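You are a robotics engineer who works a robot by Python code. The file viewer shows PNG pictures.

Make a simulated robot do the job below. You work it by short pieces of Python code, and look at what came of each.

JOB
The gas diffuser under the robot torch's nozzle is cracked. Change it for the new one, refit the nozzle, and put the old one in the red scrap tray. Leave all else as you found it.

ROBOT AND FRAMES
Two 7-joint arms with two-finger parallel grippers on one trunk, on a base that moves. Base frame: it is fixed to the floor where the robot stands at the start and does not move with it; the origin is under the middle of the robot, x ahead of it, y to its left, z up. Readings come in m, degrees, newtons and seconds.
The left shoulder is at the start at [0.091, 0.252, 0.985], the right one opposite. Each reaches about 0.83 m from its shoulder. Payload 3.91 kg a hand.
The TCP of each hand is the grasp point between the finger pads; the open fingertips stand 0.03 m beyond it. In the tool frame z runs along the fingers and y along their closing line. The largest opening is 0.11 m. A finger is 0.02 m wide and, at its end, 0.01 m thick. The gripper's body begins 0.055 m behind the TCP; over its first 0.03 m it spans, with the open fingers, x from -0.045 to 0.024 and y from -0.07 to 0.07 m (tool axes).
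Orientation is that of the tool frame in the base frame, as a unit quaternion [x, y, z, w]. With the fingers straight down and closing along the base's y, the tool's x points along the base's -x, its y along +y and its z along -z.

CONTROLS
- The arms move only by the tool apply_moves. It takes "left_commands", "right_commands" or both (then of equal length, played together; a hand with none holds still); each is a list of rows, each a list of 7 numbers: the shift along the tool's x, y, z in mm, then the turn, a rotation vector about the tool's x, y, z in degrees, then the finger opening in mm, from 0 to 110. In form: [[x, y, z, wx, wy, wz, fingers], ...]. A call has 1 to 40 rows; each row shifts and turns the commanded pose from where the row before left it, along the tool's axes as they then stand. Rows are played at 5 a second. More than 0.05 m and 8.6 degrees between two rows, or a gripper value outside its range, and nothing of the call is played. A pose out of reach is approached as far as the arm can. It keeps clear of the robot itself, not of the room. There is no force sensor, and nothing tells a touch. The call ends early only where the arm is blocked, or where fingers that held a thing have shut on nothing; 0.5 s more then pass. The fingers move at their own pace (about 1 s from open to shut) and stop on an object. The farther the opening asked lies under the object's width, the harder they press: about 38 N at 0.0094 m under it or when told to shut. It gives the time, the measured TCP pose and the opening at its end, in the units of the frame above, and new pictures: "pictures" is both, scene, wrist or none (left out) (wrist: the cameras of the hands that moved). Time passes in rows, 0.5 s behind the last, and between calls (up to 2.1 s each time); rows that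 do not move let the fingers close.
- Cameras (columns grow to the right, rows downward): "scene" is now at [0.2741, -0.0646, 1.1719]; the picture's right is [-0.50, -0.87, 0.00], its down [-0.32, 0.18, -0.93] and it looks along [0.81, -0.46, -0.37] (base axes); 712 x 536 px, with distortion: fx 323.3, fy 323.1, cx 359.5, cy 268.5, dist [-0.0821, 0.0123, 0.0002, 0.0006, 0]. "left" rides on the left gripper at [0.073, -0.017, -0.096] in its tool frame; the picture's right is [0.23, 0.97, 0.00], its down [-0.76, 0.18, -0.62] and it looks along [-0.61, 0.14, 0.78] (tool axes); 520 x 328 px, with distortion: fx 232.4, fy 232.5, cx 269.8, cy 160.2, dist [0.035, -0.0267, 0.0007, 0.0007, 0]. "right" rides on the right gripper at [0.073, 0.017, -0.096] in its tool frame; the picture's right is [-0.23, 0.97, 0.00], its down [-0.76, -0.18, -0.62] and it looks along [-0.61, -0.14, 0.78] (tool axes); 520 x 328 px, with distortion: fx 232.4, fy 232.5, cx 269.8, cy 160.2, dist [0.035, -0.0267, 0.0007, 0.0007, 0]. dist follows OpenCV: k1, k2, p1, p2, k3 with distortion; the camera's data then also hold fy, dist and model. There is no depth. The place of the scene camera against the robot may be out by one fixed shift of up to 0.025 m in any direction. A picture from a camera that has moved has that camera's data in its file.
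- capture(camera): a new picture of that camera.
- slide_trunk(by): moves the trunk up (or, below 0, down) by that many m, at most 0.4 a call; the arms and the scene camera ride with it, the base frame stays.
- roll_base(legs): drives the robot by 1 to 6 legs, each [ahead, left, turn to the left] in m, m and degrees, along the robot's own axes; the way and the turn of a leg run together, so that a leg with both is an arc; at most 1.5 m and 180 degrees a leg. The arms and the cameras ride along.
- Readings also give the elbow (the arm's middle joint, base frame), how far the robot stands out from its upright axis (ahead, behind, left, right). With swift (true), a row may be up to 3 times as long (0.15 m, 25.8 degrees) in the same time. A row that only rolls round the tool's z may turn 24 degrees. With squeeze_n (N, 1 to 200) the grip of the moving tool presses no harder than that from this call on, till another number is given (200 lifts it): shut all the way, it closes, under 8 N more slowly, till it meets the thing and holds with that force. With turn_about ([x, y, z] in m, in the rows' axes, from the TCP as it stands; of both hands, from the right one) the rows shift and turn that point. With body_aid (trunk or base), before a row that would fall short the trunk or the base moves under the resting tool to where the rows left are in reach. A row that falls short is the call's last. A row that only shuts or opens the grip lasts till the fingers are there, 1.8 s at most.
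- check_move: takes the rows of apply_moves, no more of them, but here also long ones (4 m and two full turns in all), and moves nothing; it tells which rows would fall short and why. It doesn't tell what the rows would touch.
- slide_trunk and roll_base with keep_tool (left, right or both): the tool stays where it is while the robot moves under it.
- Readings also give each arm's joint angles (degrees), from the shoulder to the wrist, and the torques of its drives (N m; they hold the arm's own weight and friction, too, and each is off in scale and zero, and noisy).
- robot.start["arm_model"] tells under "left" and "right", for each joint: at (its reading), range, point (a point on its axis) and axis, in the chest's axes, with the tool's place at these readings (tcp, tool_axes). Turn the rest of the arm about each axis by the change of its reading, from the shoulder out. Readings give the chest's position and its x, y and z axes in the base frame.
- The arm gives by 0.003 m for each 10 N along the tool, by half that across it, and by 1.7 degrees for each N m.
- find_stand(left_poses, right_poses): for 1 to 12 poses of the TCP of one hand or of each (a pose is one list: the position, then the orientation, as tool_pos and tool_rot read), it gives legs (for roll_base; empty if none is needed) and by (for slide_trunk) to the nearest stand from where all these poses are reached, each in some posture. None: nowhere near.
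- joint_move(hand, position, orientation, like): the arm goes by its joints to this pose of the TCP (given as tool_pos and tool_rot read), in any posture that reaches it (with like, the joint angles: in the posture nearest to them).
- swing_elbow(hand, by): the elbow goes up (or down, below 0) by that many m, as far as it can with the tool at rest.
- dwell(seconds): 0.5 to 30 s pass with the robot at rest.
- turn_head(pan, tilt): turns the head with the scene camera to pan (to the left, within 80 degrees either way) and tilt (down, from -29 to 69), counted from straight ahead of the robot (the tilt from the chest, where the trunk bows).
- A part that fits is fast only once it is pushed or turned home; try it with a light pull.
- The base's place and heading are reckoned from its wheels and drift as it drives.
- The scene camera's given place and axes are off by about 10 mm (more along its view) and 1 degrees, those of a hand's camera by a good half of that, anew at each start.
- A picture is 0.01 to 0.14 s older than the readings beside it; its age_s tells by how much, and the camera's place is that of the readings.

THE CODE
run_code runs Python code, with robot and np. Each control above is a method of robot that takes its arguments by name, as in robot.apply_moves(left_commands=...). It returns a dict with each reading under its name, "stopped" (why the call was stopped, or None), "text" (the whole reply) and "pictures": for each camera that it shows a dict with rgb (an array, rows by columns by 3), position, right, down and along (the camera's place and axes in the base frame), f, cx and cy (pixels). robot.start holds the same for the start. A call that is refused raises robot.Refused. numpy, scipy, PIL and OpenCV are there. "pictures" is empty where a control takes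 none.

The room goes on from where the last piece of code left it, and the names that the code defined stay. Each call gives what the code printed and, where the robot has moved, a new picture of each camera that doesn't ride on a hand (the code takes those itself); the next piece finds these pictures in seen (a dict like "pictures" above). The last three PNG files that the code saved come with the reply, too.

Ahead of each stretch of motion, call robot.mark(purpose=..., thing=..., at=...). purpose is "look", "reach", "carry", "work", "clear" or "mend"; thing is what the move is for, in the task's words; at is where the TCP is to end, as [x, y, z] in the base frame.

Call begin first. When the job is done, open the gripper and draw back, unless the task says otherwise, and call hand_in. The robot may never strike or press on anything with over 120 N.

Request:
begin()

```text
The code runs in /workdir/runs/start0.
time: 0.0
left_tool_pos: [0.497, 0.0505, 1.015]
left_tool_rot: [0.0, 1.0, 0.0, 0.0]
left_grip_width: 0.1103
left_joint angles: [139.3, 15.4, -68.2, 87.8, -77.4, 115.2, -102.3]
left_joint torques: [12.96, -1.82, 4.34, -3.24, -0.1, 0.25, -0.17]
left_elbow: [0.4078, 0.3115, 1.0671]
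right_tool_pos: [0.3661, -0.3383, 1.0845]
right_tool_rot: [0.0, 1.0, 0.0, 0.001]
right_grip_width: 0.1101
right_joint angles: [35.5, 126.8, 34.2, 112.1, 136.8, -100.2, 38.5]
right_joint torques: [7.44, 8.9, 5.04, -4.62, -0.09, 0.21, 0.05]
right_elbow: [0.1192, -0.5094, 1.1976]
trunk travel left (down, up): [-0.244, 0.271]
robot x, y, heading: [-0.0019, -0.0016, 0.1]
stands out: [0.541, 0.322, 0.386, 0.59]
chest position: [0.0749, 0.0011, 0.9968]
chest axes: [[0.8033, 0.0, -0.5955], [0.0, 1.0, 0.0], [0.5955, 0.0, 0.8033]]
head pan, tilt: [-29.7, 21.6]
at 0 s; pictures: scene
```

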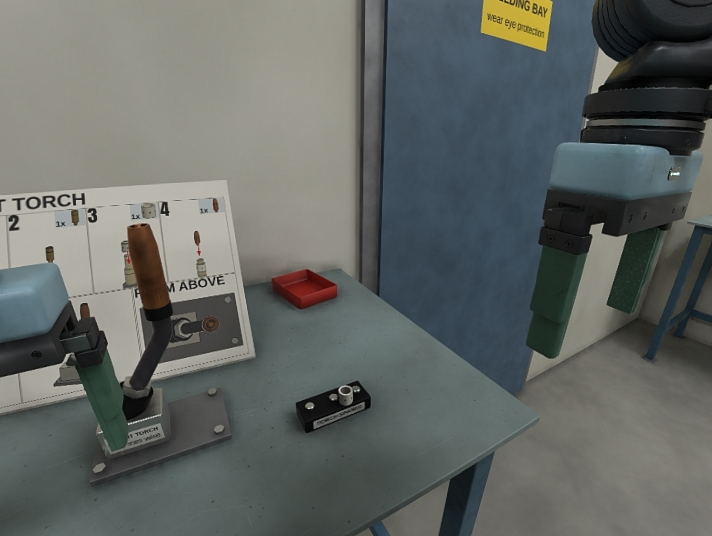

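```python
from PIL import Image
import cv2, json
print(robot.start.keys())
print(robot.start['text'])
print(json.dumps(robot.start['arm_model'],default=str))
P={}
for c in ['scene','left','right']:
    r=robot.capture(camera=c)
    p=r['pictures'][c]; P[c]=p
    print(c,{k:v for k,v in p.items() if k!='rgb'})
    im=Image.fromarray(p['rgb']); im=im.resize((im.width*2,im.height*2),Image.LANCZOS); im.save(f'{c}.png')
```

```text
dict_keys(['stopped', 'text', 'time', 'left_tool_pos', 'left_tool_rot', 'left_grip_width', 'left_joint angles', 'left_joint torques', 'left_elbow', 'right_tool_pos', 'right_tool_rot', 'right_grip_width', 'right_joint angles', 'right_joint torques', 'right_elbow', 'trunk travel left (down, up)', 'robot x, y, heading', 'stands out', 'chest position', 'chest axes', 'head pan, tilt', 'pictures', 'arm_model'])
time: 0.0
left_tool_pos: [0.497, 0.0505, 1.015]
left_tool_rot: [0.0, 1.0, 0.0, 0.0]
left_grip_width: 0.1103
left_joint angles: [139.3, 15.4, -68.2, 87.8, -77.4, 115.2, -102.3]
left_joint torques: [12.96, -1.82, 4.34, -3.24, -0.1, 0.25, -0.17]
left_elbow: [0.4078, 0.3115, 1.0671]
right_tool_pos: [0.3661, -0.3383, 1.0845]
right_tool_rot: [0.0, 1.0, 0.0, 0.001]
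right_grip_width: 0.1101
right_joint angles: [35.5, 126.8, 34.2, 112.1, 136.8, -100.2, 38.5]
right_joint torques: [7.44, 8.9, 5.04, -4.62, -0.09, 0.21, 0.05]
right_elbow: [0.1192, -0.5094, 1.1976]
trunk travel left (down, up): [-0.244, 0.271]
robot x, y, heading: [-0.0019, -0.0016, 0.1]
stands out: [0.541, 0.322, 0.386, 0.59]
chest position: [0.0749, 0.0011, 0.9968]
chest axes: [[0.8033, 0.0, -0.5955], [0.0, 1.0, 0.0], [0.5955, 0.0, 0.8033]]
head pan, tilt: [-29.7, 21.6]
{"left": {"at": [139.32, 15.38, -68.15, 87.8, -77.42, 115.16, -102.35], "range": [[-66.0, 170.0], [-23.0, 147.0], [-147.0, 147.0], [2.0, 144.0], [-164.0, 164.0], [-115.0, 115.0], [-172.0, 172.0]], "point": [[0.02, 0.182, 0.0], [0.02, 0.252, 0.0], [0.0827, 0.2785, 0.073], [0.2255, 0.3134, 0.2562], [0.2349, 0.2355, 0.3226], [0.2145, 0.0508, 0.418], [0.2473, 0.0508, 0.3738]], "axis": [[0.0, -1.0, 0.0], [-0.7584, 0.0, 0.6518], [-0.6285, -0.2652, -0.7312], [0.7682, -0.3588, -0.5302], [0.0976, 0.8841, -0.457], [0.7848, 0.214, 0.5817], [-0.5955, 0.0001, 0.8034]], "slides": [false, false, false, false, false, false, false], "tcp": [0.3276, 0.0508, 0.2654], "tool_axes": [[-0.8034, -0.0002, -0.5955], [-0.0001, 1.0, -0.0002], [0.5955, -0.0001, -0.8034]]}, "right": {"at": [35.5, 126.78, 34.22, 112.09, 136.85, -100.22, 38.53], "range": [[-66.0, 170.0], [-23.0, 147.0], [-147.0, 147.0], [2.0, 144.0], [-164.0, 164.0], [-115.0, 115.0], [-172.0, 172.0]], "point": [[0.02, -0.182, 0.0], [0.02, -0.252, 0.0], [-0.0147, -0.332, 0.0487], [-0.0834, -0.5085, 0.1876], [-0.038, -0.4666, 0.2698], [0.069, -0.3385, 0.3955], [0.1018, -0.3385, 0.3513]], "axis": [[0.0, -1.0, 0.0], [-0.8141, 0.0, -0.5807], [-0.3477, -0.801, 0.4874], [-0.8425, 0.495, 0.2126], [0.5121, 0.6133, 0.6014], [0.5002, -0.7821, 0.3717], [0.5964, -0.0001, -0.8027]],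 "slides": [false, false, false, false, false, false, false], "tcp": [0.1823, -0.3385, 0.243], "tool_axes": [[-0.8027, -0.0003, -0.5964], [-0.0002, 1.0, -0.0003], [0.5964, -0.0001, -0.8027]]}}
scene {'position': array([ 0.2741, -0.0646,  1.1719]), 'right': array([-0.496 , -0.8683,  0.    ]), 'down': array([-0.3198,  0.1827, -0.9297]), 'along': array([ 0.8073, -0.4611, -0.3683]), 'f': 323.3, 'cx': 359.5, 'cy': 268.5, 'fy': 323.1, 'dist': array([-0.0821,  0.0123,  0.0002,  0.0006,  0.    ]), 'model': 'radial', 'age_s': 0.029}
left {'position': array([0.425 , 0.0334, 1.1105]), 'right': array([-2.290e-01,  9.734e-01, -5.000e-04]), 'down': array([0.7613, 0.1793, 0.6231]), 'along': array([ 0.6066,  0.1423, -0.7821]), 'f': 232.4, 'cx': 269.8, 'cy': 160.2, 'fy': 232.5, 'dist': array([ 0.035 , -0.0267,  0.0007,  0.0007,  0.    ]), 'model': 'radial', 'age_s': 0.027}
right {'position': array([ 0.294 , -0.3221,  1.1786]), 'right': array([ 2.257e-01,  9.742e-01, -6.000e-04]), 'down': array([ 0.7613, -0.1759,  0.6241]), 'along': array([ 0.6079, -0.1413, -0.7813]), 'f': 232.4, 'cx': 269.8, 'cy': 160.2, 'fy': 232.5, 'dist': array([ 0.035 , -0.0267,  0.0007,  0.0007,  0.    ]), 'model': 'radial', 'age_s': 0.03}
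at 0 s; pictures: scene.png, left.png, right.png
```

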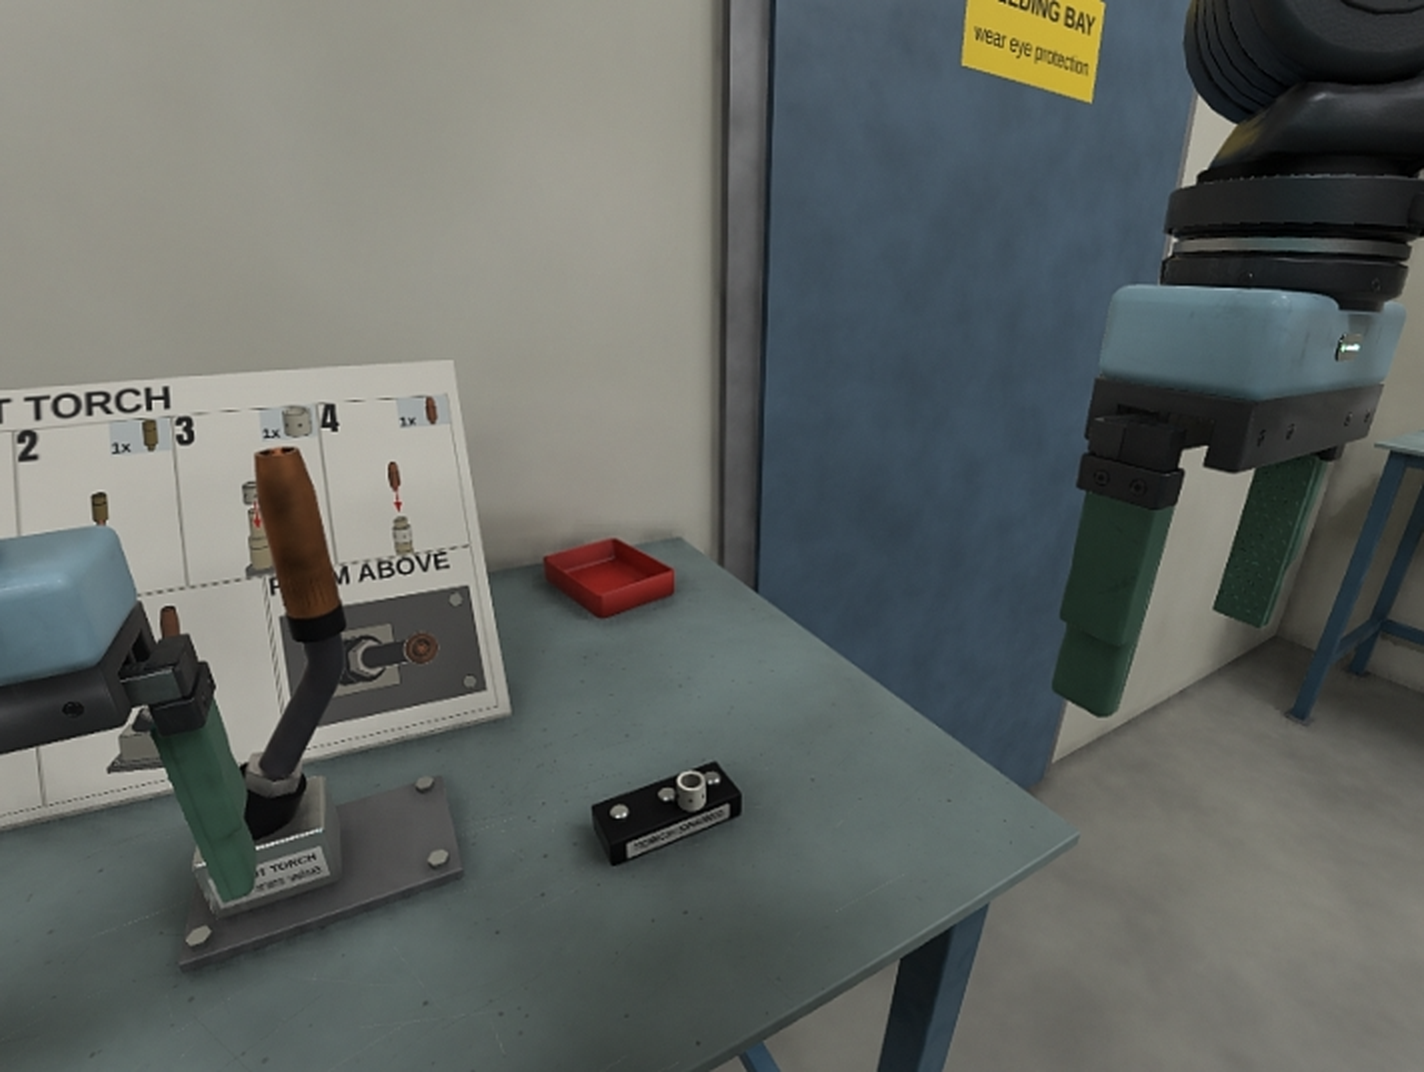

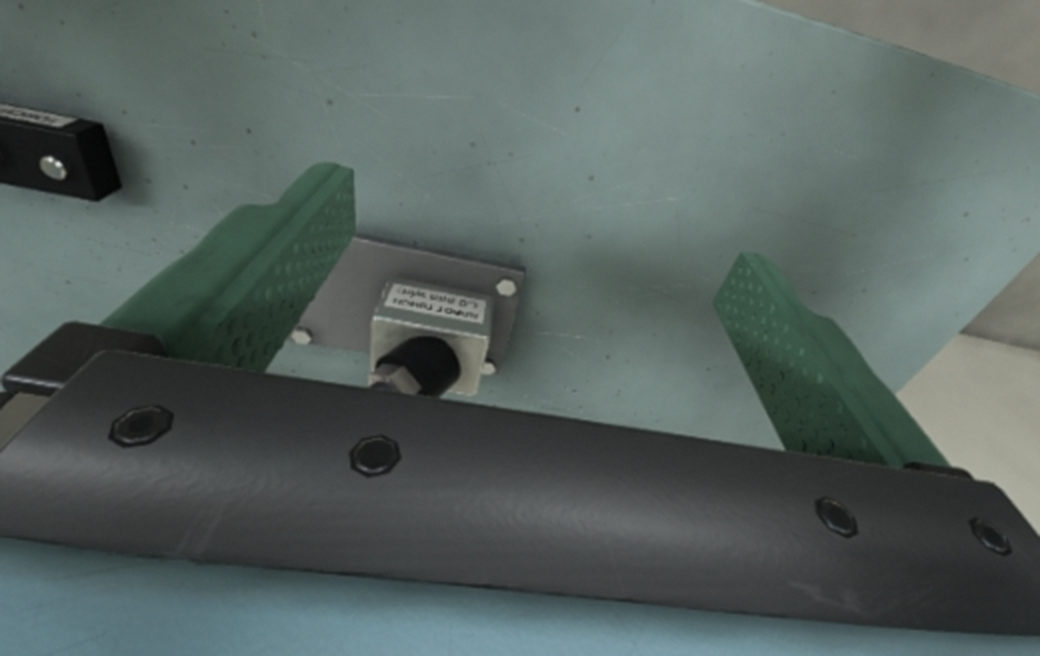

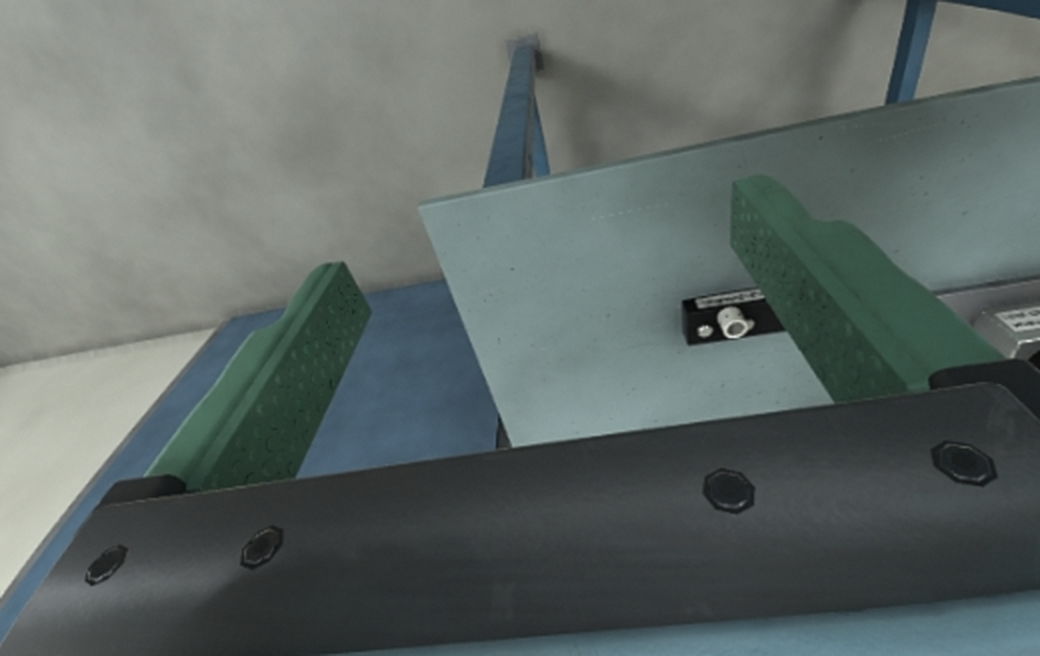

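```python
from scipy.spatial.transform import Rotation as Rot
def crop(p,box,s,name):
    im=Image.fromarray(p['rgb']).crop(box); im=im.resize((int(im.width*s),int(im.height*s)),Image.BICUBIC); im.save(name)
def ray(p,u,v):
    K=np.array([[p['f'],0,p['cx']],[0,p.get('fy',p['f']),p['cy']],[0,0,1]])
    x,y=cv2.undistortPoints(np.array([[[u,v]]],float),K,np.array(p['dist'],float))[0,0]
    d=x*np.array(p['right'])+y*np.array(p['down'])+np.array(p['along'])
    return np.array(p['position'],float),d/np.linalg.norm(d)
def proj(p,X):
    X=np.atleast_2d(np.array(X,float))-p['position']
    R=np.array([p['right'],p['down'],p['along']])
    K=np.array([[p['f'],0,p['cx']],[0,p.get('fy',p['f']),p['cy']],[0,0,1]])
    return cv2.projectPoints(X@R.T,np.zeros(3),np.zeros(3),K,np.array(p['dist'],float))[0][:,0]
def tri(rays):
    A=np.zeros((3,3));b=np.zeros(3)
    for o,d in rays:
        M=np.eye(3)-np.outer(d,d);A+=M;b+=M@o
    X=np.linalg.solve(A,b)
    return X,[round(float(np.linalg.norm(np.cross(X-o,d))),4) for o,d in rays]
def onz(p,u,v,z):
    o,d=ray(p,u,v); return o+d*(z-o[2])/d[2]
np.set_printoptions(precision=4,suppress=True)
crop(P['scene'],(0,170,270,430),5,'a.png')
crop(P['scene'],(285,365,385,440),12,'b.png')
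crop(P['right'],(330,130,400,190),14,'c.png')
print('table corner',tri([ray(P['scene'],539,417.5),ray(P['right'],209.5,104)]))
print('new diff',tri([ray(P['scene'],345.5,389.5),ray(P['right'],367.5,164)]))
print('pin1',tri([ray(P['scene'],309.5,406),ray(P['left'],27,83.5)]))
print('pin3',tri([ray(P['scene'],356.5,389.5),ray(P['right'],352.5,165.5)]))
print('bolt',tri([ray(P['scene'],99,468),ray(P['left'],252.5,143.5)]))
print('bolt far right',tri([ray(P['scene'],212.5,391.5),ray(P['left'],151,168.5)]))
```

```text
table corner (array([ 0.4422, -0.4649,  0.7994]), [0.0007, 0.0007])
new diff (array([ 0.58  , -0.2162,  0.8651]), [0.0032, 0.0032])
pin1 (array([ 0.5414, -0.1535,  0.9053]), [0.0069, 0.0069])
pin3 (array([ 0.5894, -0.2376,  0.85  ]), [0.0048, 0.0048])
bolt (array([0.569 , 0.052 , 0.8931]), [0.006, 0.006])
bolt far right (array([ 0.6282, -0.06  ,  0.8959]), [0.0065, 0.0065])
at 0 s; pictures: a.png, b.png, c.png
```

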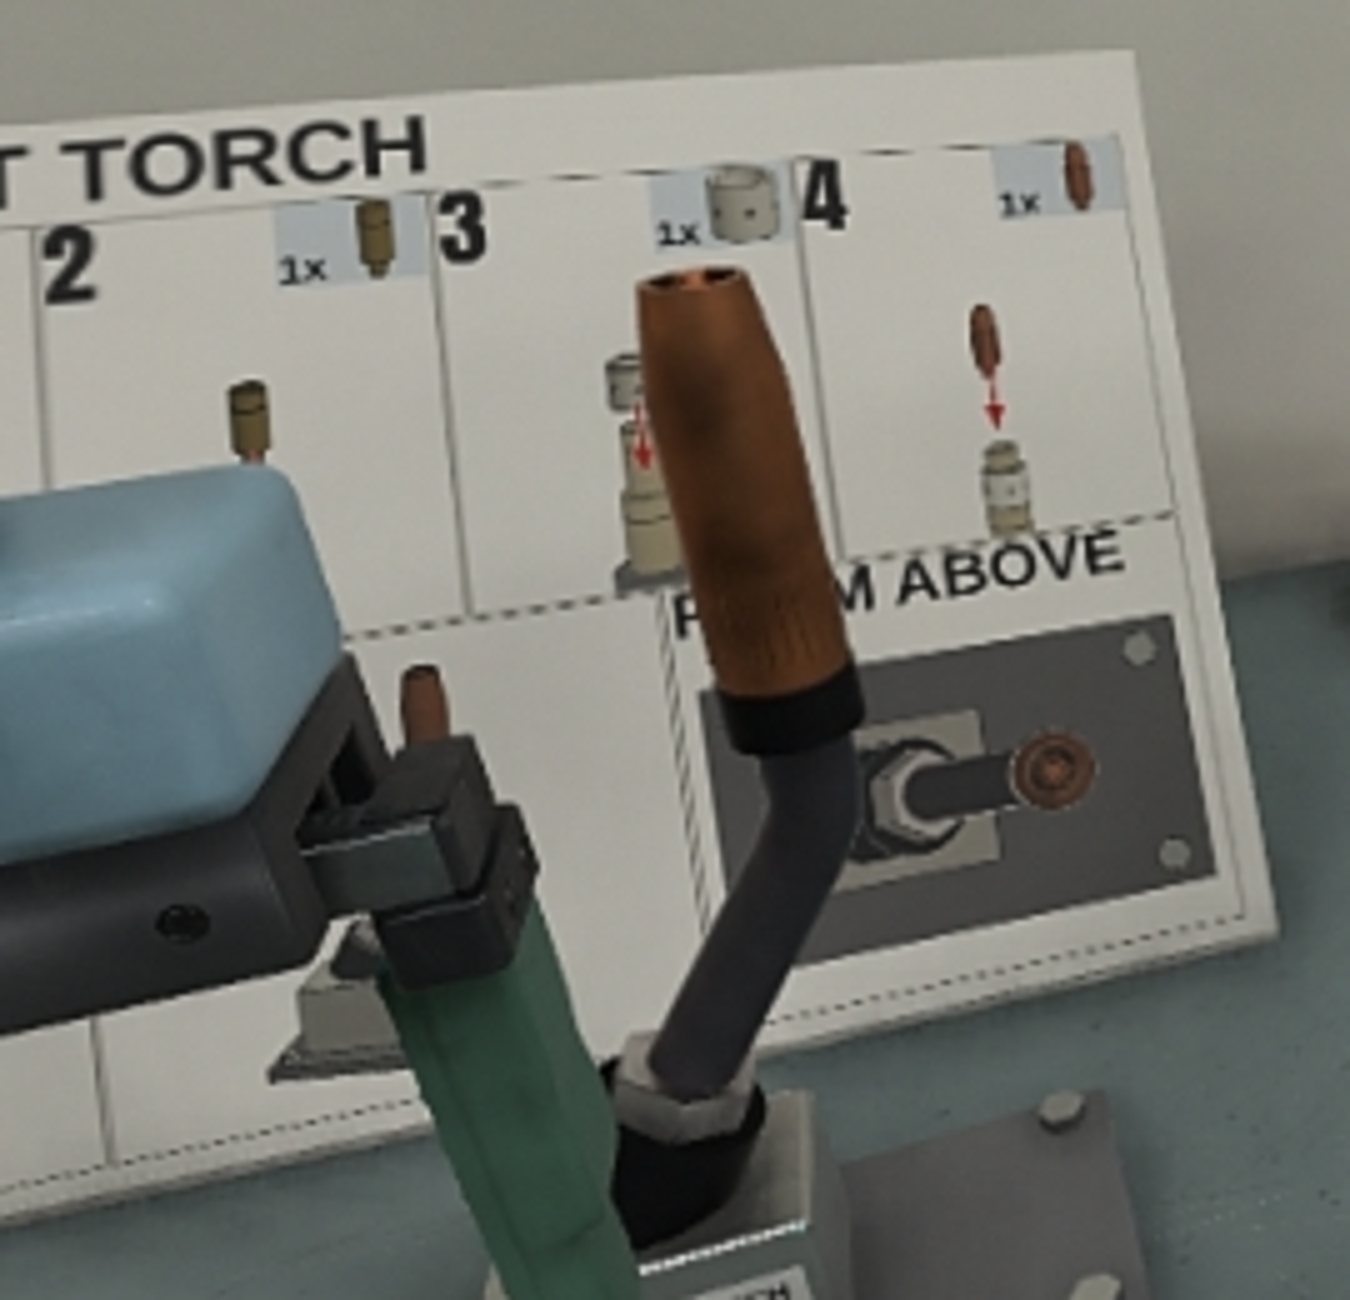

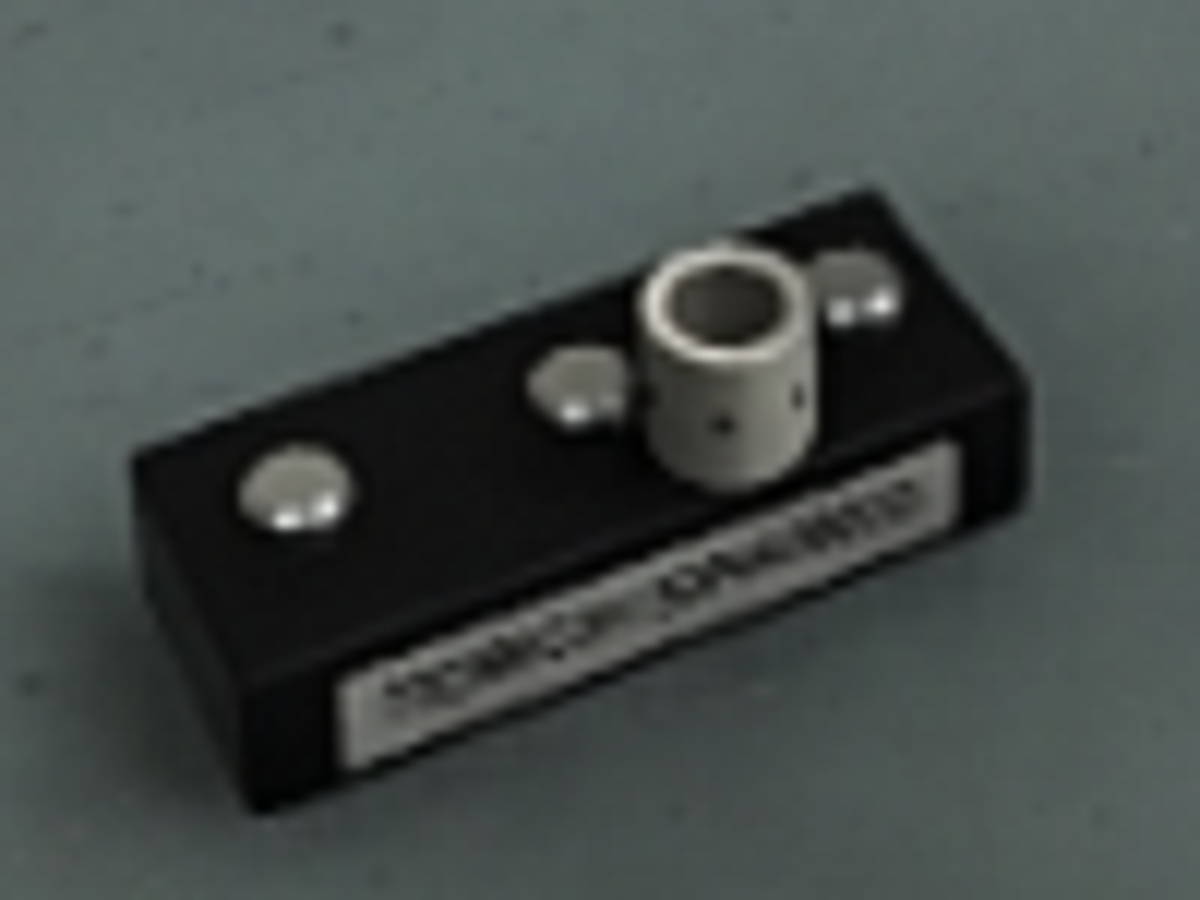

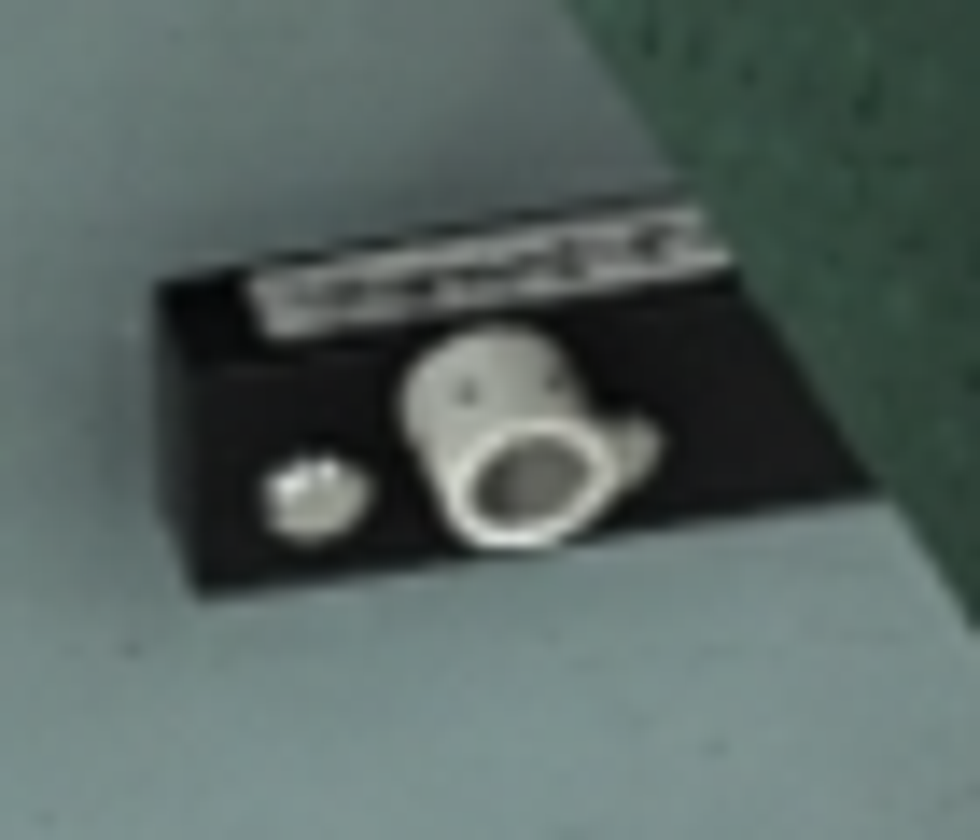

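```python
from PIL import ImageDraw
def pose(r,h): return np.array(r[h+'_tool_pos'],float),Rot.from_quat(r[h+'_tool_rot']).as_matrix()
def zoom(p,box,s,pts=(),grid=10,gamma=1.0):
    a=p['rgb'] if isinstance(p,dict) else p
    if gamma!=1: a=(255*(a/255.)**gamma).astype(np.uint8)
    im=Image.fromarray(a).crop(box); im=im.resize((int(im.width*s),int(im.height*s)),Image.BICUBIC)
    d=ImageDraw.Draw(im)
    f=lambda u,v:((u-box[0]+.5)*s,(v-box[1]+.5)*s)
    if grid:
        for u in range(-(-box[0]//grid)*grid,box[2],grid):
            x,_=f(u,0); d.line([(x,0),(x,8)],fill='yellow'); d.text((x+2,8),str(u),fill='yellow')
            for v in range(-(-box[1]//grid)*grid,box[3],grid):
                x,y=f(u,v); d.ellipse([x-1,y-1,x+1,y+1],fill='cyan')
        for v in range(-(-box[1]//grid)*grid,box[3],grid):
            _,y=f(0,v); d.line([(0,y),(8,y)],fill='yellow'); d.text((10,y-5),str(v),fill='yellow')
    for u,v in pts:
        x,y=f(u,v); d.ellipse([x-2,y-2,x+2,y+2],fill='red')
    return im
def side(ims,name):
    W=sum(i.width for i in ims);H=max(i.height for i in ims)
    o=Image.new('RGB',(W,H));x=0
    for i in ims:o.paste(i,(x,0));x+=i.width
    o.save(name)
def tips(r,h):
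    t,R=pose(r,h);w=r[h+'_grip_width']/2
    return np.array([t+R@np.array([x,s*y,.03]) for s in(-1,1) for y in (w,w+.01) for x in(-.01,.01)])
r0=robot.start
side([zoom(P['scene'],(515,215,680,370),6,proj(P['scene'],tips(r0,'right')),gamma=.7),zoom(P['scene'],(60,320,150,470),6,proj(P['scene'],tips(r0,'left')),gamma=.7)],'a.png')
side([zoom(P['left'],(100,65,200,165),8,proj(P['left'],tips(r0,'left'))),zoom(P['left'],(340,110,440,210),8,proj(P['left'],tips(r0,'left')))],'b.png')
side([zoom(P['right'],(110,110,210,210),8,proj(P['right'],tips(r0,'right'))),zoom(P['right'],(340,65,440,165),8,proj(P['right'],tips(r0,'right')))],'c.png')
```

```text
at 0 s; pictures: a.png, b.png, c.png
```

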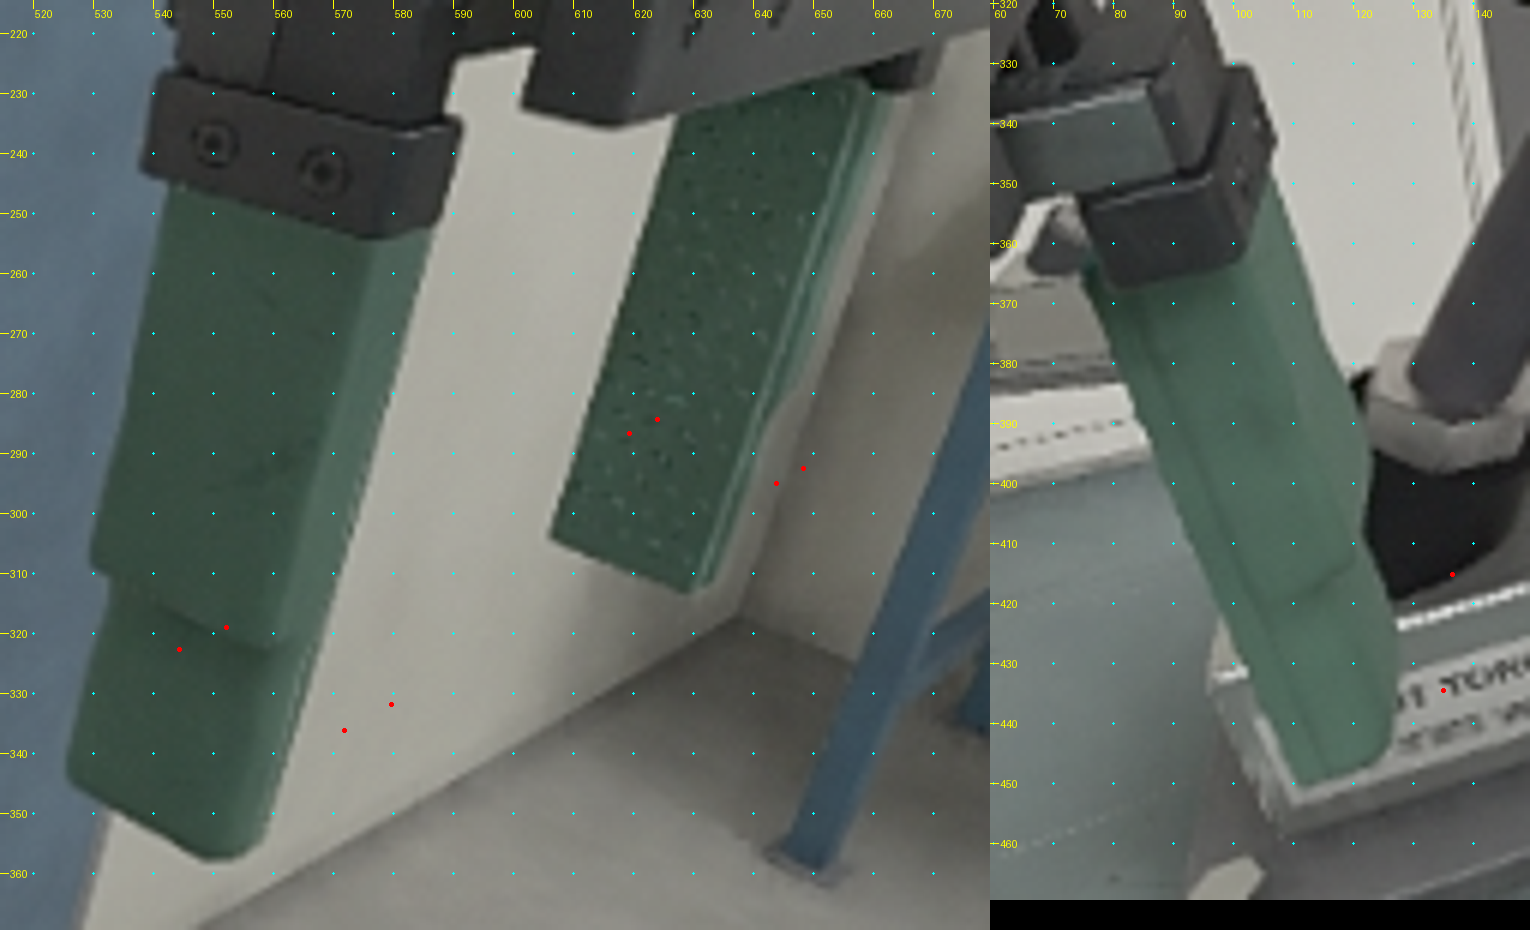

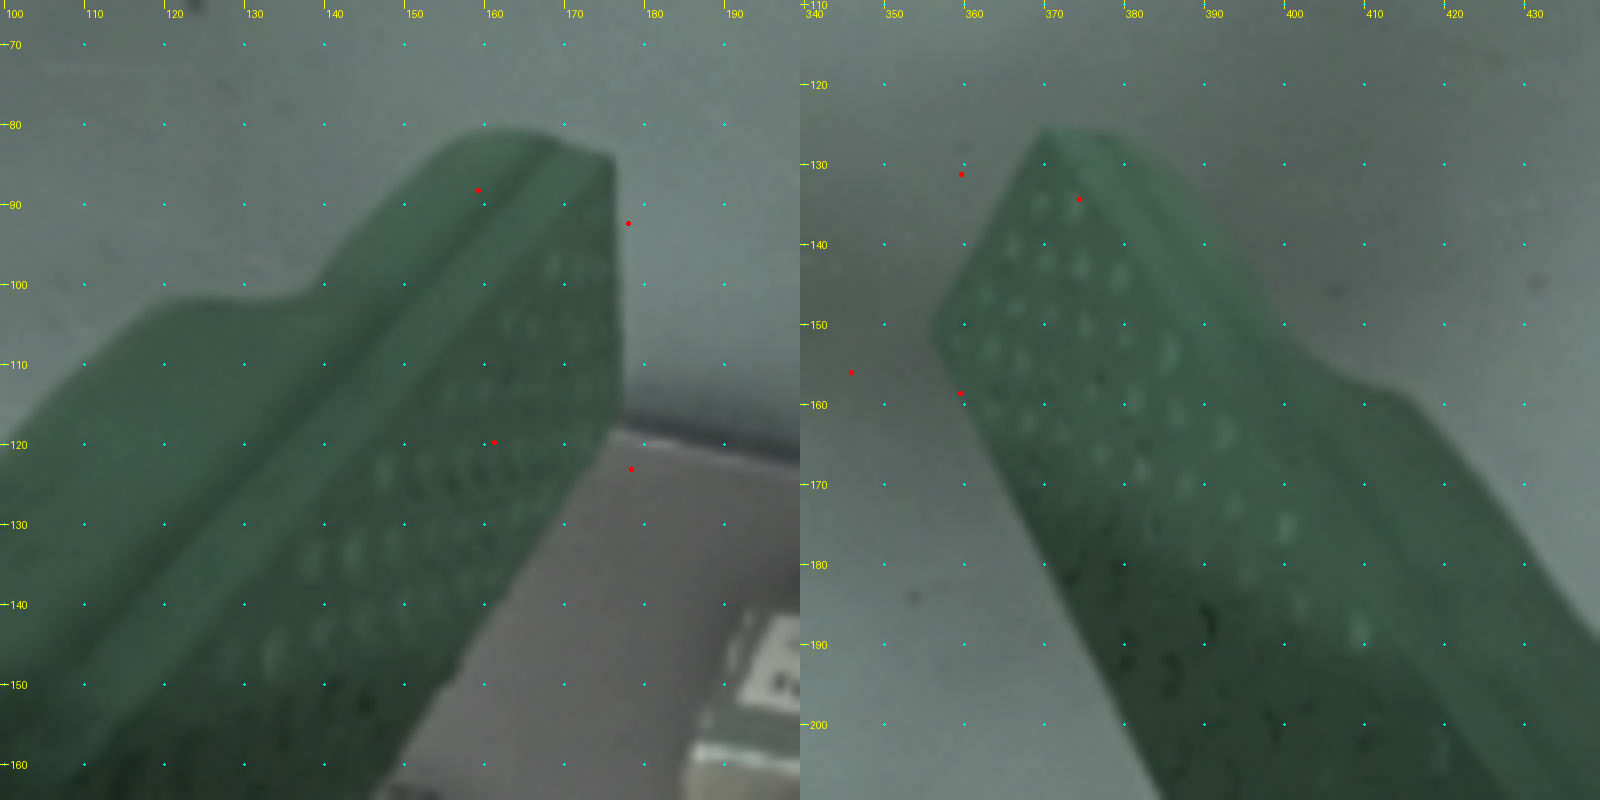

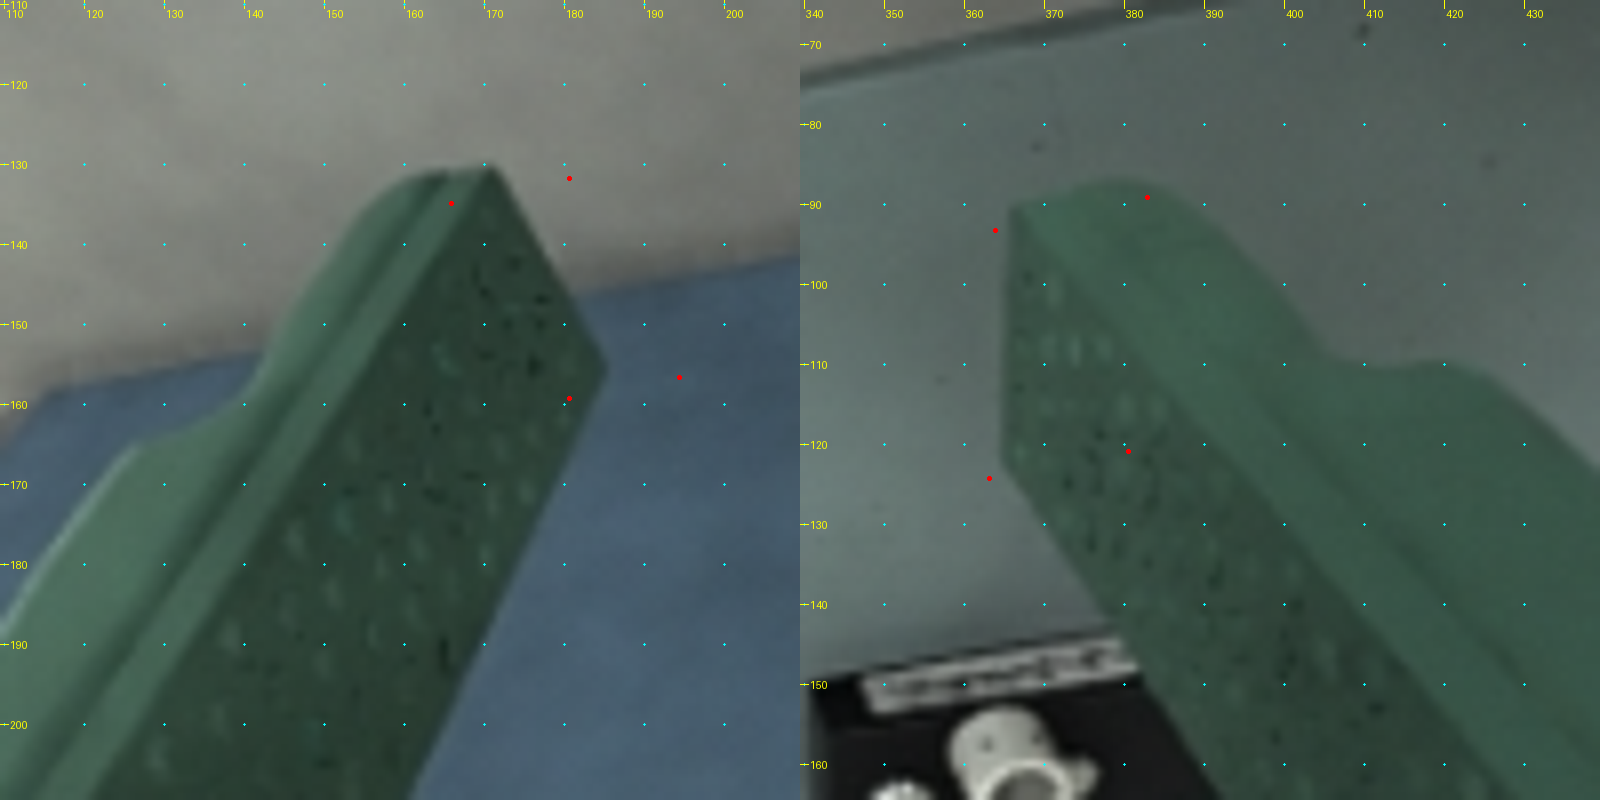

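```python
def cap(c,n=6):
    a=[];
    for i in range(n):
        r=robot.capture(camera=c);p=r['pictures'][c];a.append(p['rgb'].astype(float))
    p=dict(p);p['rgb']=np.clip(np.mean(a,0)+.5,0,255).astype(np.uint8);p['cam']=c;p['r']={k:v for k,v in r.items() if k not in('pictures',)}
    p['sd']=float(np.std(a,0).mean())
    return p
V={}
for c in ['scene','left','right']:
    V[c[0]+'0']=cap(c);print(V[c[0]+'0']['sd'])
print(V['s0']['r'])
side([zoom(V['s0'],(80,375,240,495),9,gamma=.8)],'a.png')
side([zoom(V['l0'],(140,110,280,205),8),zoom(V['l0'],(0,40,70,110),8,gamma=.6)],'b.png')
side([zoom(V['r0'],(460,125,520,190),10),zoom(V['r0'],(195,85,245,125),10),zoom(V['s0'],(500,395,550,445),10)],'c.png')
```

```text
0.6635157725090409
4.206513336072579
6.17365480878458
{'stopped': None, 'text': 'taken', 'taken': ''}
at 0 s; pictures: a.png, b.png, c.png
```

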